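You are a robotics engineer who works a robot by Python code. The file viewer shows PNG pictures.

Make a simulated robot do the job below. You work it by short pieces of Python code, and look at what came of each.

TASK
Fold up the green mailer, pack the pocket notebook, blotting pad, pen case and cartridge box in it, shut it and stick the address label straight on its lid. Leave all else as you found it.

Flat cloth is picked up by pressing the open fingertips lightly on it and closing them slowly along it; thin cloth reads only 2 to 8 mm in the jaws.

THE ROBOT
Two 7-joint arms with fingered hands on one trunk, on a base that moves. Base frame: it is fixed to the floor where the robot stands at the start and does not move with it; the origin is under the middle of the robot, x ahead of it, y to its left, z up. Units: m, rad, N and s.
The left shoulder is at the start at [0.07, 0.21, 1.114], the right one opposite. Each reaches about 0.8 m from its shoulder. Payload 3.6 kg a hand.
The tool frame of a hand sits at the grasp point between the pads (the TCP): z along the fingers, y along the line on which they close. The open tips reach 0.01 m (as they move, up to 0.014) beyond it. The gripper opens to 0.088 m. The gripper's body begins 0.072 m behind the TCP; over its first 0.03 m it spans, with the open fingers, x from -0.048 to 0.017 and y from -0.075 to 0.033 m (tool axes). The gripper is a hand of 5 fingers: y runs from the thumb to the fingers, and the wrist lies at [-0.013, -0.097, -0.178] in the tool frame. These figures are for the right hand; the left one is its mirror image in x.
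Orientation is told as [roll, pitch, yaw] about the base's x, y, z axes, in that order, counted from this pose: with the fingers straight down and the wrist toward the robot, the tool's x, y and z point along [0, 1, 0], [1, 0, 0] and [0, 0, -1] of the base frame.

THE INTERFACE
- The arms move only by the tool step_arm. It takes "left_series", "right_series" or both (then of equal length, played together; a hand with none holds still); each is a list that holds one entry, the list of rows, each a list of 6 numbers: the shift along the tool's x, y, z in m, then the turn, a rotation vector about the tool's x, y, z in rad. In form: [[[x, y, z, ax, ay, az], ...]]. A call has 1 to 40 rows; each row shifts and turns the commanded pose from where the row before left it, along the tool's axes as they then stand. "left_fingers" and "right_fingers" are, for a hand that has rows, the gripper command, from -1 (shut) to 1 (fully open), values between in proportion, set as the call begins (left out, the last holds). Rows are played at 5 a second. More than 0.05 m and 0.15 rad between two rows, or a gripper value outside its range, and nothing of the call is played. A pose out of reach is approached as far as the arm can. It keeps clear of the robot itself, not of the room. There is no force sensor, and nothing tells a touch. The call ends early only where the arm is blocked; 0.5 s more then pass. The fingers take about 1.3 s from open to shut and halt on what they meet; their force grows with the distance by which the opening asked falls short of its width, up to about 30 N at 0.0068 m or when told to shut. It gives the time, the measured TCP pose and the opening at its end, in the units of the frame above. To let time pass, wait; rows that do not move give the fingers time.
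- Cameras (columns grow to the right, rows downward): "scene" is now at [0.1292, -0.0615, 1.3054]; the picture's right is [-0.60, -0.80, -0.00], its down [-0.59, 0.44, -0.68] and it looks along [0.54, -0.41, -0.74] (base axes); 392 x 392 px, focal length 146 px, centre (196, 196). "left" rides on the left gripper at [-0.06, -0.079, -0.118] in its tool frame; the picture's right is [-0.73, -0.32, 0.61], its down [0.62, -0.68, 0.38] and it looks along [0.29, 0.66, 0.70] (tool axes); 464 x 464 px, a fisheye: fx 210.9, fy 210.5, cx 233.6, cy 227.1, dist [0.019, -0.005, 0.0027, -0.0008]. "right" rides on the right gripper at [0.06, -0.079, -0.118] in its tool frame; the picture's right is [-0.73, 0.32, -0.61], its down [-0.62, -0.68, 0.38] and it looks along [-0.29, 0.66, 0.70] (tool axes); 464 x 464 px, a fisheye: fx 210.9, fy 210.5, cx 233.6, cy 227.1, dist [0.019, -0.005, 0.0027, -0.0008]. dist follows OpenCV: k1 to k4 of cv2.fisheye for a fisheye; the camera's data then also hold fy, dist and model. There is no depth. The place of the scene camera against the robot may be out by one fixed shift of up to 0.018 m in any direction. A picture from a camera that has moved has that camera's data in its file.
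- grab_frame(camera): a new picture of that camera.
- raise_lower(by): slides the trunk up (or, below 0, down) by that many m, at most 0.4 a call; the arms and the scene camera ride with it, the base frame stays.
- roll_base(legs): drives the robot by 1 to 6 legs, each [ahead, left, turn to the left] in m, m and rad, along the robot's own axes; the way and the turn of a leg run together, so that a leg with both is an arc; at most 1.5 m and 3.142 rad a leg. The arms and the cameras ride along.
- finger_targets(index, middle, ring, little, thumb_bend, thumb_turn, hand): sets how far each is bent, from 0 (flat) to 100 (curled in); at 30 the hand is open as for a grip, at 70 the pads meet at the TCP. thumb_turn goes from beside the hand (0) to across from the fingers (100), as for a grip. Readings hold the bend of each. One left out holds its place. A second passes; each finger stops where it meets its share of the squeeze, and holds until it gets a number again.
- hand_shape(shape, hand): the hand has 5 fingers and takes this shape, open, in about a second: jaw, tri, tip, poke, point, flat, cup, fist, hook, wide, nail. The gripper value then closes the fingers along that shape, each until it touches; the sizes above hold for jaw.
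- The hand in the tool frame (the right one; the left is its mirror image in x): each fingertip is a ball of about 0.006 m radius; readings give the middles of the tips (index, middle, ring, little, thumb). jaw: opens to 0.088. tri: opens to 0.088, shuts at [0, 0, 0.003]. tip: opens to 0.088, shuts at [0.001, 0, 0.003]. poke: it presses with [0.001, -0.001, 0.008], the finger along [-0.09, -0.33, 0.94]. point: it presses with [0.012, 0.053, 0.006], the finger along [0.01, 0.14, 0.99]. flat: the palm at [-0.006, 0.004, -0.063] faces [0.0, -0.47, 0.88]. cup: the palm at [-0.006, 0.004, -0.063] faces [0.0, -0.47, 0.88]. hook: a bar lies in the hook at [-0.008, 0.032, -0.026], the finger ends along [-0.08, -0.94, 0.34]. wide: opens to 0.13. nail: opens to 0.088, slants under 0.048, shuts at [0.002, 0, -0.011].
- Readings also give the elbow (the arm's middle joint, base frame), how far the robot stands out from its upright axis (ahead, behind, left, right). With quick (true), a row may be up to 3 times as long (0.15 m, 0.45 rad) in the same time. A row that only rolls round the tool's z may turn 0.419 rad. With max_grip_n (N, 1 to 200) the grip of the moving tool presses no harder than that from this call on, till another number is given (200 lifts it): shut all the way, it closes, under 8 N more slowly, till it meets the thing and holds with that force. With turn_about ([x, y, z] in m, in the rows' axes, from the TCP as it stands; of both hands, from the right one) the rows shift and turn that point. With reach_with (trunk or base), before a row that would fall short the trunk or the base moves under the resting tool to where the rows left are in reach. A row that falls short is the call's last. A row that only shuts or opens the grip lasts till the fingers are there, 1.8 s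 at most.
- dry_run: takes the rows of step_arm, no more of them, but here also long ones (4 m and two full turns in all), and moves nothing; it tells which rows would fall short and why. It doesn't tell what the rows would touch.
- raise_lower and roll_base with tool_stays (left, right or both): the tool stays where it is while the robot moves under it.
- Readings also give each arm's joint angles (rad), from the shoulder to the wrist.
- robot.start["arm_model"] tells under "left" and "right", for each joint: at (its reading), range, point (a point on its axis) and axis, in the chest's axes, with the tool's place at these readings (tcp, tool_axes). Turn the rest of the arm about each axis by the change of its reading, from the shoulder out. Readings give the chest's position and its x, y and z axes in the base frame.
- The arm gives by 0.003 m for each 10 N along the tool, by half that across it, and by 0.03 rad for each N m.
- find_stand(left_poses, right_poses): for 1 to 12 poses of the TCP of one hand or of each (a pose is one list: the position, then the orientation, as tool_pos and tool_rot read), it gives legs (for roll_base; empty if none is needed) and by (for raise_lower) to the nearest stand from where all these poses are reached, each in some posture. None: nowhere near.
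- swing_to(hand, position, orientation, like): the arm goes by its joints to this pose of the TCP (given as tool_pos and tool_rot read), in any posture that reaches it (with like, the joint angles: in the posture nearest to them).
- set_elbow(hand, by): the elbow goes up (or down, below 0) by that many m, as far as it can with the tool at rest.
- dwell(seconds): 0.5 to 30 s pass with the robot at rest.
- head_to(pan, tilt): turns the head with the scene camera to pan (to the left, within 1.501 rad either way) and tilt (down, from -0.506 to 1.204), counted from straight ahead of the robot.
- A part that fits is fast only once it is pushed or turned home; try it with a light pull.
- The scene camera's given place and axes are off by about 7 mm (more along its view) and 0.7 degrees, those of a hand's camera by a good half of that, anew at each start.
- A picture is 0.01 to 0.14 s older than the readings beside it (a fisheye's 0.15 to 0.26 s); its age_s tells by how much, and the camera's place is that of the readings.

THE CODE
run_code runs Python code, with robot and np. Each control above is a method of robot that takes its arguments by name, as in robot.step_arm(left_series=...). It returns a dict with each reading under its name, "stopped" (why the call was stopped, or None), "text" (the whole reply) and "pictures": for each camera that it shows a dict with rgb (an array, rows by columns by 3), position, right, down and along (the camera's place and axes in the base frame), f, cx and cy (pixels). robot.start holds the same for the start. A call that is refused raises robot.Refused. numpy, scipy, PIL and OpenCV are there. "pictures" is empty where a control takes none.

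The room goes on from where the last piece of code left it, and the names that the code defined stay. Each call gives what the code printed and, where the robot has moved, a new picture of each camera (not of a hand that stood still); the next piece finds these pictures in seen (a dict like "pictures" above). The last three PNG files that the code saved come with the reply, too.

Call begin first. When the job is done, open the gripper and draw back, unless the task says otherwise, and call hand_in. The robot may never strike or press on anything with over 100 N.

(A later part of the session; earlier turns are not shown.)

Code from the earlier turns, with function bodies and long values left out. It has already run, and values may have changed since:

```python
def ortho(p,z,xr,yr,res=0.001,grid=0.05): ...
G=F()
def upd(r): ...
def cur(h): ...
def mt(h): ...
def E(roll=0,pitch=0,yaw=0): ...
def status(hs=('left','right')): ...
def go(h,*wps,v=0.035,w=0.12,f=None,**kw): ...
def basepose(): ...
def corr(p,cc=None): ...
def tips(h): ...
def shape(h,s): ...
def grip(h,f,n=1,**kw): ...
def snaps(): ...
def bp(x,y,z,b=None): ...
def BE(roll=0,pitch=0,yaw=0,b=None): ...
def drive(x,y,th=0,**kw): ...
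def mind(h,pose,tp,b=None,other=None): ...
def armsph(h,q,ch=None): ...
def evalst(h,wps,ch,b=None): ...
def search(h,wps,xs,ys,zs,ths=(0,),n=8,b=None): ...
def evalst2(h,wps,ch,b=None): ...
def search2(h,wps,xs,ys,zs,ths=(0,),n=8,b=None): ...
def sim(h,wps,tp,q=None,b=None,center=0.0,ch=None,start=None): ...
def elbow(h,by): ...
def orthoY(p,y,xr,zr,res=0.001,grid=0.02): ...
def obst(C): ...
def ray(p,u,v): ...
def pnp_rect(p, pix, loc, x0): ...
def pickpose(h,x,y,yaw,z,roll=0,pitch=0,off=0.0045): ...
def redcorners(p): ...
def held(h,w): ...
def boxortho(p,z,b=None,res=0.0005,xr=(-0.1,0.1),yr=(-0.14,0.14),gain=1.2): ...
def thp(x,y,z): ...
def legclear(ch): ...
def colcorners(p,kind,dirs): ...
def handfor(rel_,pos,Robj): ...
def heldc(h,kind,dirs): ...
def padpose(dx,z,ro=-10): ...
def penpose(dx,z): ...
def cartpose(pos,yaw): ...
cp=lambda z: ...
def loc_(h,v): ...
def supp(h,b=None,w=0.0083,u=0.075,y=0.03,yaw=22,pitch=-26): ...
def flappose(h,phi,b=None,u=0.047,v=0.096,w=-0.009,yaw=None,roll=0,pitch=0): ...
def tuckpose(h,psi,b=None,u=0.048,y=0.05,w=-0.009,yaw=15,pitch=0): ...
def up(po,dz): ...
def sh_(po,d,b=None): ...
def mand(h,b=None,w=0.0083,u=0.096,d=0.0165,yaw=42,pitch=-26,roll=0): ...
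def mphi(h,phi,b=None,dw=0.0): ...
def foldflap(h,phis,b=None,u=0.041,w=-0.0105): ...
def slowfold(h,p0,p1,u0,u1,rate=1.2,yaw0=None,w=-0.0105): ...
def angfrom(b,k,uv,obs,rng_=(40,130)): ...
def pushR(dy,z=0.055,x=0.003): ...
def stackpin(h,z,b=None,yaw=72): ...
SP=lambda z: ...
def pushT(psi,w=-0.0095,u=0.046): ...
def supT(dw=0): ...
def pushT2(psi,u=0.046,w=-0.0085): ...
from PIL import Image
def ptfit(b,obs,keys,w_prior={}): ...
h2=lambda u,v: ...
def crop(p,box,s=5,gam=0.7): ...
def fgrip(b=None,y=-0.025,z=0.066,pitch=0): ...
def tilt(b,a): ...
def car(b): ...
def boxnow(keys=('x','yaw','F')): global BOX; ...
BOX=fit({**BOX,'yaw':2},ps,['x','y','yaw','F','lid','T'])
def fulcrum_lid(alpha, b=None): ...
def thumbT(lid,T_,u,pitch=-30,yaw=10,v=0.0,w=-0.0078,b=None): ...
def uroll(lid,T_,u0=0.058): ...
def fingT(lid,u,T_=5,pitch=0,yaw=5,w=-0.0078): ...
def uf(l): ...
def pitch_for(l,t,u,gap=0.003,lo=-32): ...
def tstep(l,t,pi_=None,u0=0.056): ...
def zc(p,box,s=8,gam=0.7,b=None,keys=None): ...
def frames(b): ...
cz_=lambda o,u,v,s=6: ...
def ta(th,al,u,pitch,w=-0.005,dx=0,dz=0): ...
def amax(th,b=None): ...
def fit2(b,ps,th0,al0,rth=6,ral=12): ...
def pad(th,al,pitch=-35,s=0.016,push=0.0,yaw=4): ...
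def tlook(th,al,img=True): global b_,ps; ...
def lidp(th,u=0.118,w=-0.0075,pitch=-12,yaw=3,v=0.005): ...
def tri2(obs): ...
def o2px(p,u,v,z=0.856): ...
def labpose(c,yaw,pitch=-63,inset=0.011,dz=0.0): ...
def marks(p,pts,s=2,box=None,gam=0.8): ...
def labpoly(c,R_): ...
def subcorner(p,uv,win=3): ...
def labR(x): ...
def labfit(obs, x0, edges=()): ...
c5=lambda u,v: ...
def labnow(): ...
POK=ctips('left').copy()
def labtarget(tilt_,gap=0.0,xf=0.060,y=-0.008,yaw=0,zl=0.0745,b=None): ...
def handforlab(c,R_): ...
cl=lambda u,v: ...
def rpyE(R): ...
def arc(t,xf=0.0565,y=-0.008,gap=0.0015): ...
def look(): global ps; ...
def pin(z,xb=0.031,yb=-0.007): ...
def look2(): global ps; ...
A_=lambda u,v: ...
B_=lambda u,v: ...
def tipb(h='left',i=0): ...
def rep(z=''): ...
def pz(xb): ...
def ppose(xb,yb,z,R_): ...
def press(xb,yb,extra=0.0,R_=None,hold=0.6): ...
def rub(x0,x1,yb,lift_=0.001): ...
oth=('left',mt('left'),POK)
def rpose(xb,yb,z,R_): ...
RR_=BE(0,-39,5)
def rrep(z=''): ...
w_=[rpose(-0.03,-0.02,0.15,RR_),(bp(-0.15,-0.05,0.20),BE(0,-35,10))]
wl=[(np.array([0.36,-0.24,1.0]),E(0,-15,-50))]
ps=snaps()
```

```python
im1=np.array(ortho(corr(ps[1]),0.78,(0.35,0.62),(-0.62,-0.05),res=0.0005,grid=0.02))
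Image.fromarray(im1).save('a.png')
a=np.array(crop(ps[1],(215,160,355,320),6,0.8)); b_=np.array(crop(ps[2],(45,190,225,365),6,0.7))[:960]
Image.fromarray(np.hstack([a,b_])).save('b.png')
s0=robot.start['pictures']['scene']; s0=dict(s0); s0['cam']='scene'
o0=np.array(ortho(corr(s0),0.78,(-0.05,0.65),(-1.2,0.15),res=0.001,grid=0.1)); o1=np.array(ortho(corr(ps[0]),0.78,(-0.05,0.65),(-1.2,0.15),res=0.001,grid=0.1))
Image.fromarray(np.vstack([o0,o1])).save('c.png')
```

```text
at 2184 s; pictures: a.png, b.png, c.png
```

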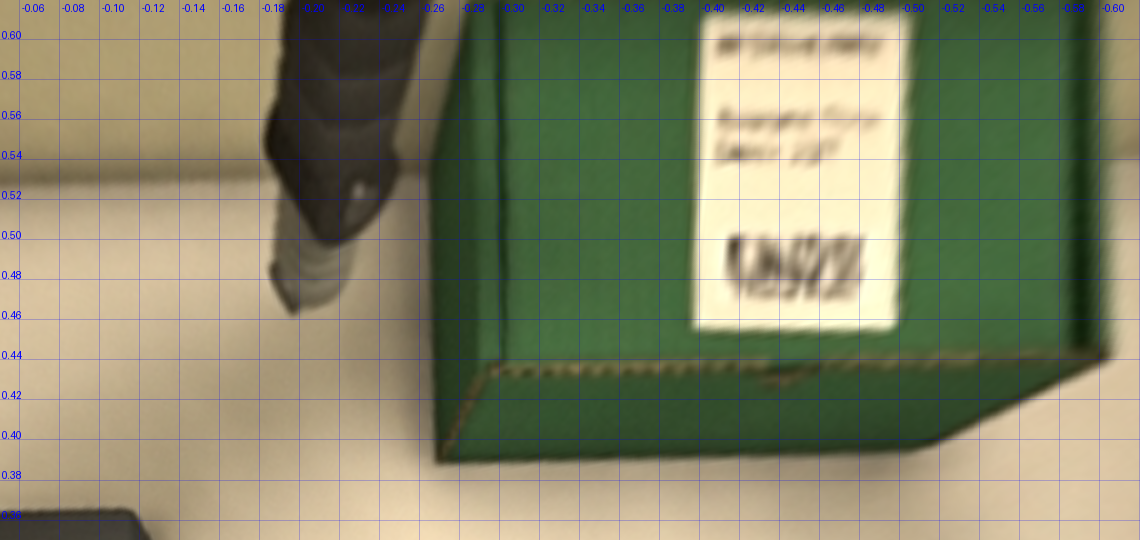

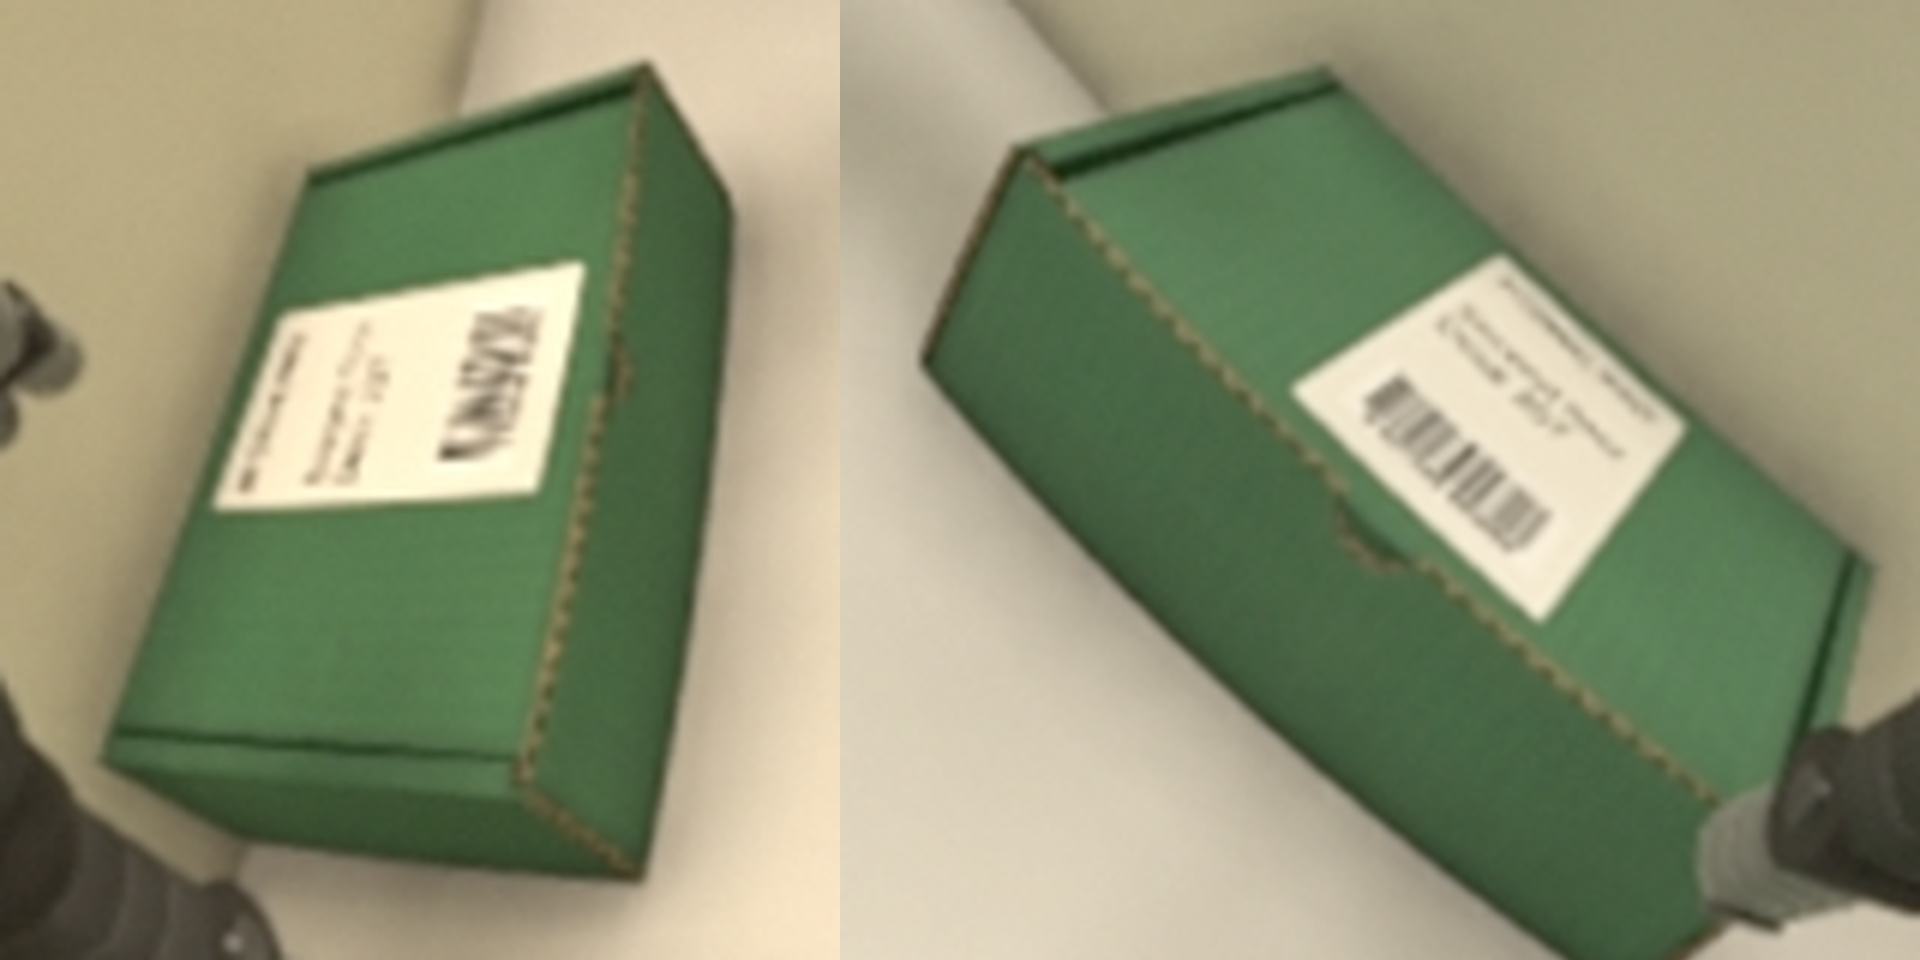

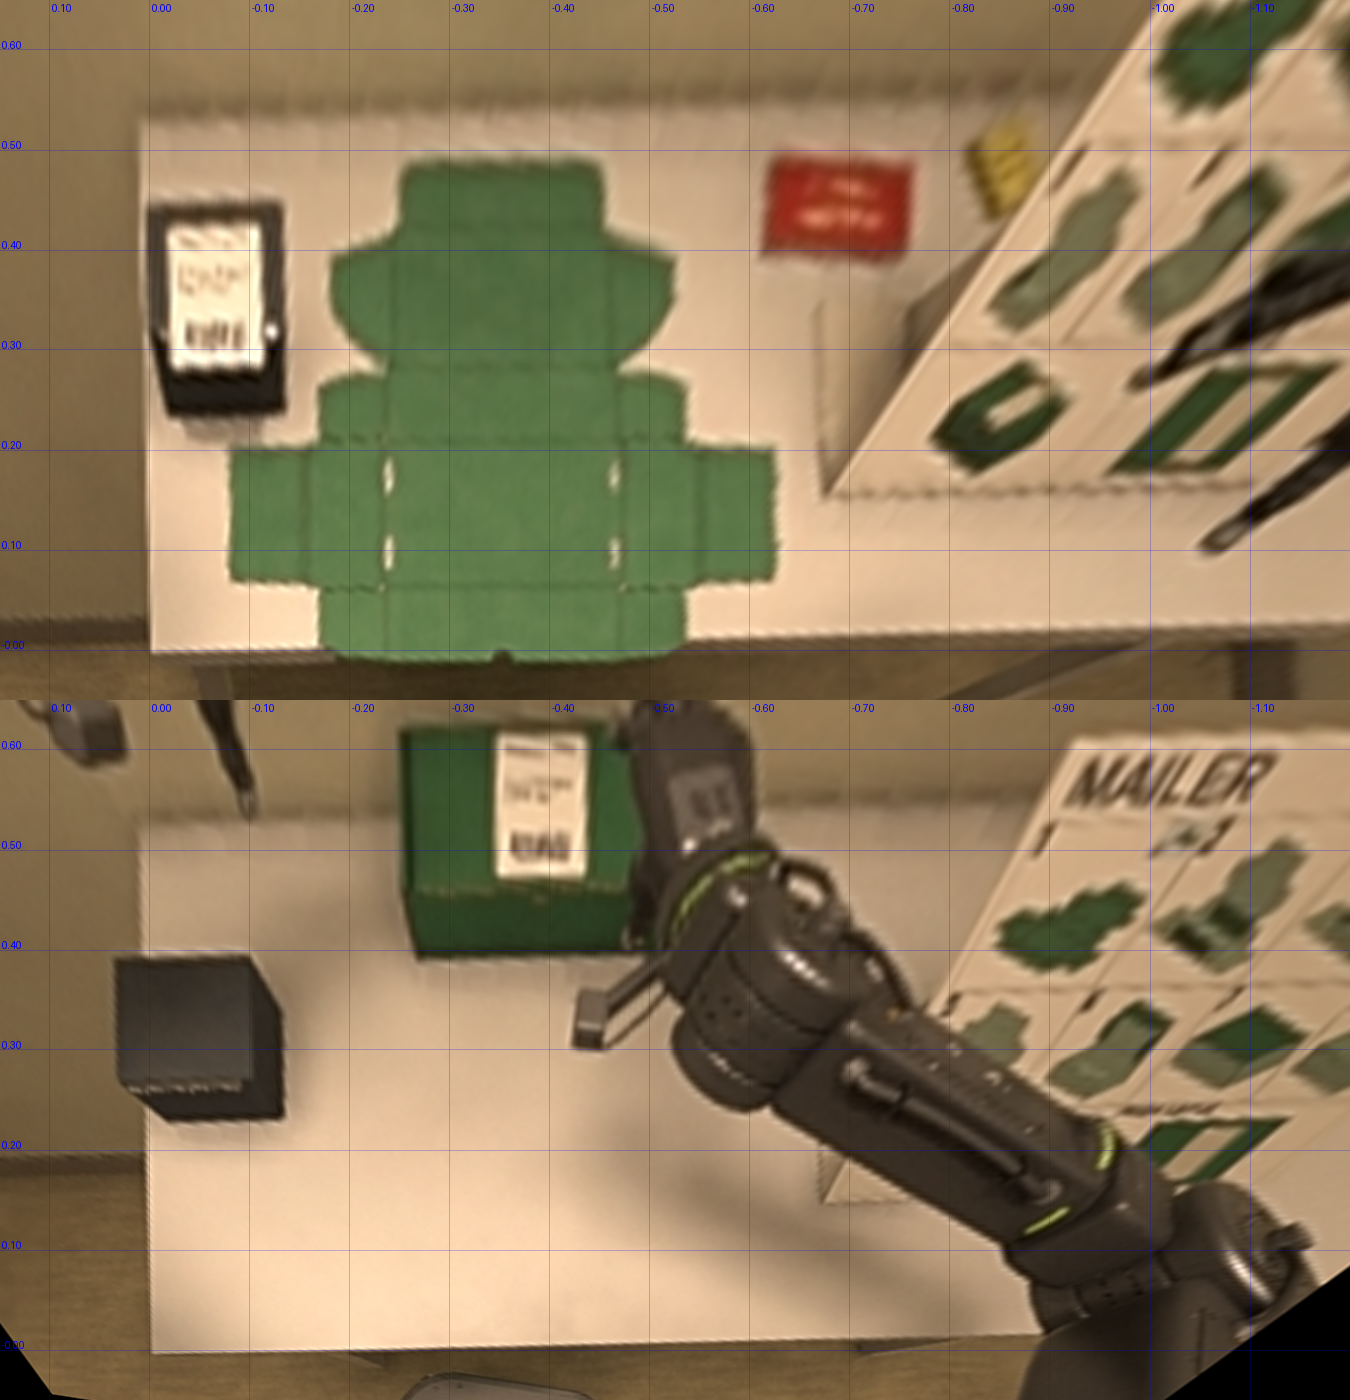

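```python
A_=lambda u,v:cz_((215,160),u,v,6); B_=lambda u,v:cz_((45,190),u-840,v,6)
obs=[(ps[1],A_(211,511),3),(ps[1],A_(536,492),0),(ps[1],A_(585,262),1),(ps[1],A_(284,314),2),(ps[2],B_(1503,253),3),(ps[2],B_(1290,390),0),(ps[2],B_(1540,624),1),(ps[2],B_(1688,428),2)]
xf=labfit(obs,[0.466,-0.389,0.853,0,0,0])
print('skew',xf[5]-BOX['yaw'])
print(G.r['robot x, y, heading'])
```

```text
label [ 0.4649 -0.3897  0.8532 -0.0399 -2.607  -0.2421] res [ 0.4 -0.5  0.4 -0.   0.2  0.5 -0.1  0.4  0.2  0.3  0.3 -0.1  0.1 -0.3  0.  -0.4]
skew -1.6420628986033998
[0.1573, -0.292, -0.517]
at 2184 s; pictures: none, as the robot has not moved
```

```python
X_,Y_,T_=basepose(); print(X_,Y_,T_)
drive(X_-0.15,Y_,T_)
upd(robot.dwell(seconds=8))
ps=snaps()
Image.fromarray(np.array(crop(ps[0],(60,120,392,330),4,0.8))).save('a.png')
status()
```

```text
-0.21451134533091062 -0.3321303550179098 -0.15300000000000002
base [-0.3607 -0.3319 -0.155 ] chest [-0.3595 -0.3322  1.1592] []
left t-pos [ 0.208  -0.2352  1.0035] rpy [ -0.2 -14.8 -49.9] err mm [0. 0. 0.] rot err [0. 0. 0.] w 0.088 q [1.77, 1.11, -1.836, 1.934, 1.491, -0.559, 0.168] elb [-0.06  0.1   1.18]
right t-pos [ 0.166  -0.4405  0.9802] rpy [ -0.2 -35.   11.3] err mm [0.  0.  0.1] rot err [0. 0. 0.] w 0.0822 q [0.93, 0.654, -1.182, 2.176, 0.042, -1.15, 1.129] elb [-0.14 -0.75  1.01]
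at 2195 s; pictures: scene, right, left, a.png
```

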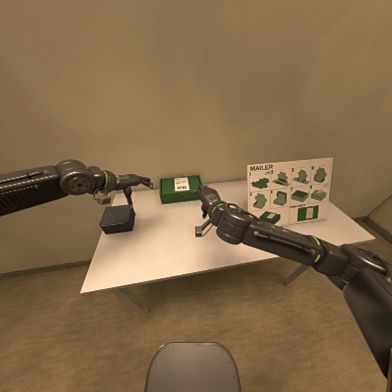

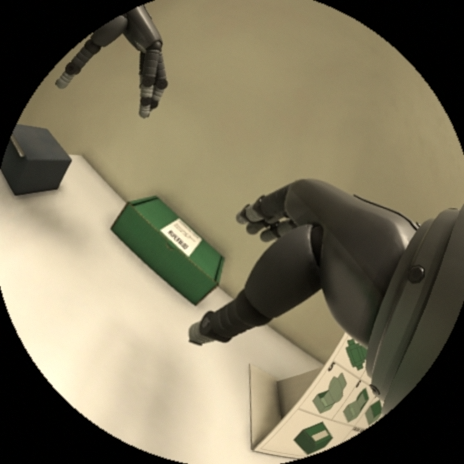

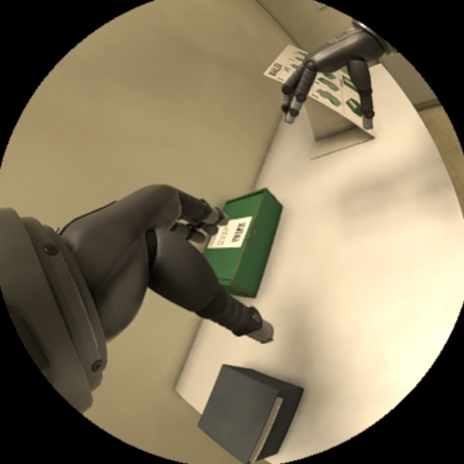

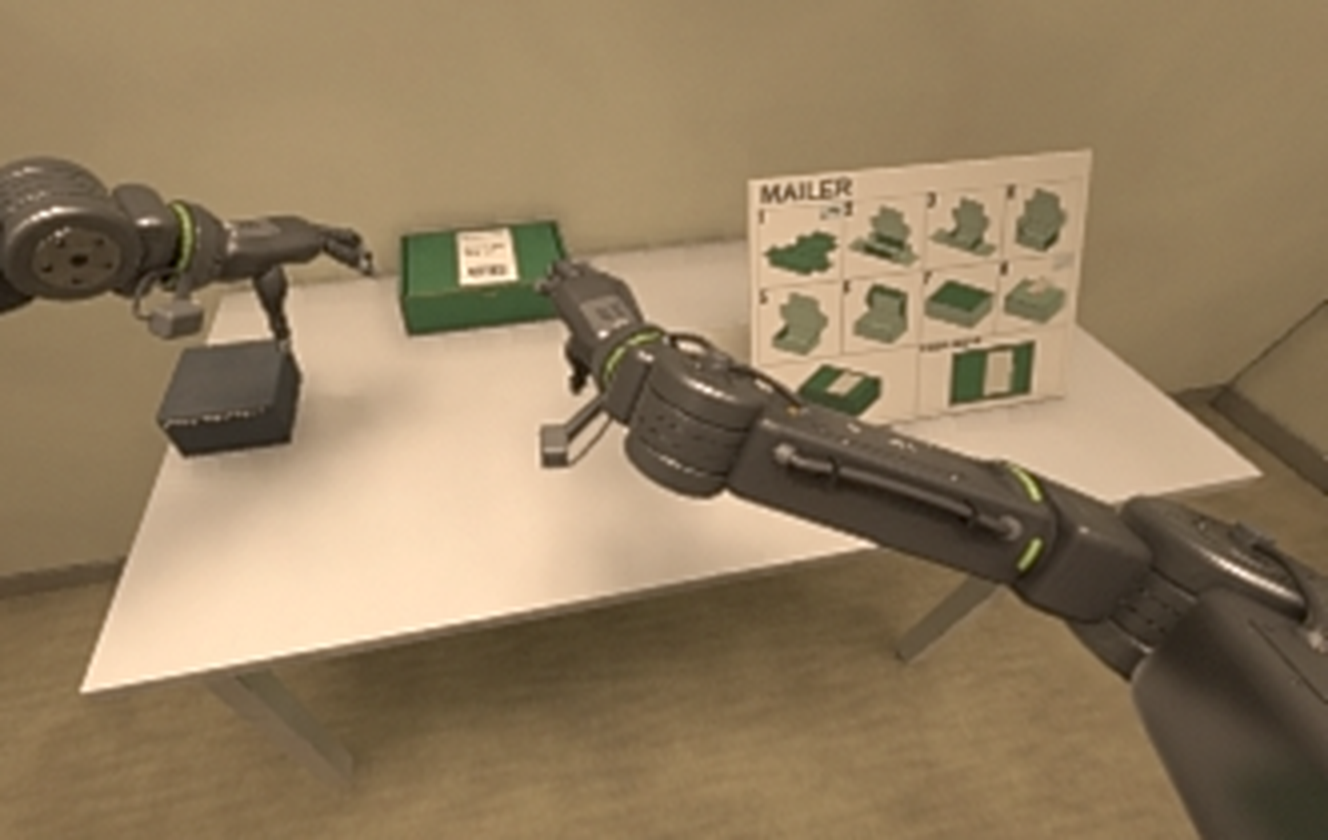

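Request:
hand_in()

```text
Handed in.
```

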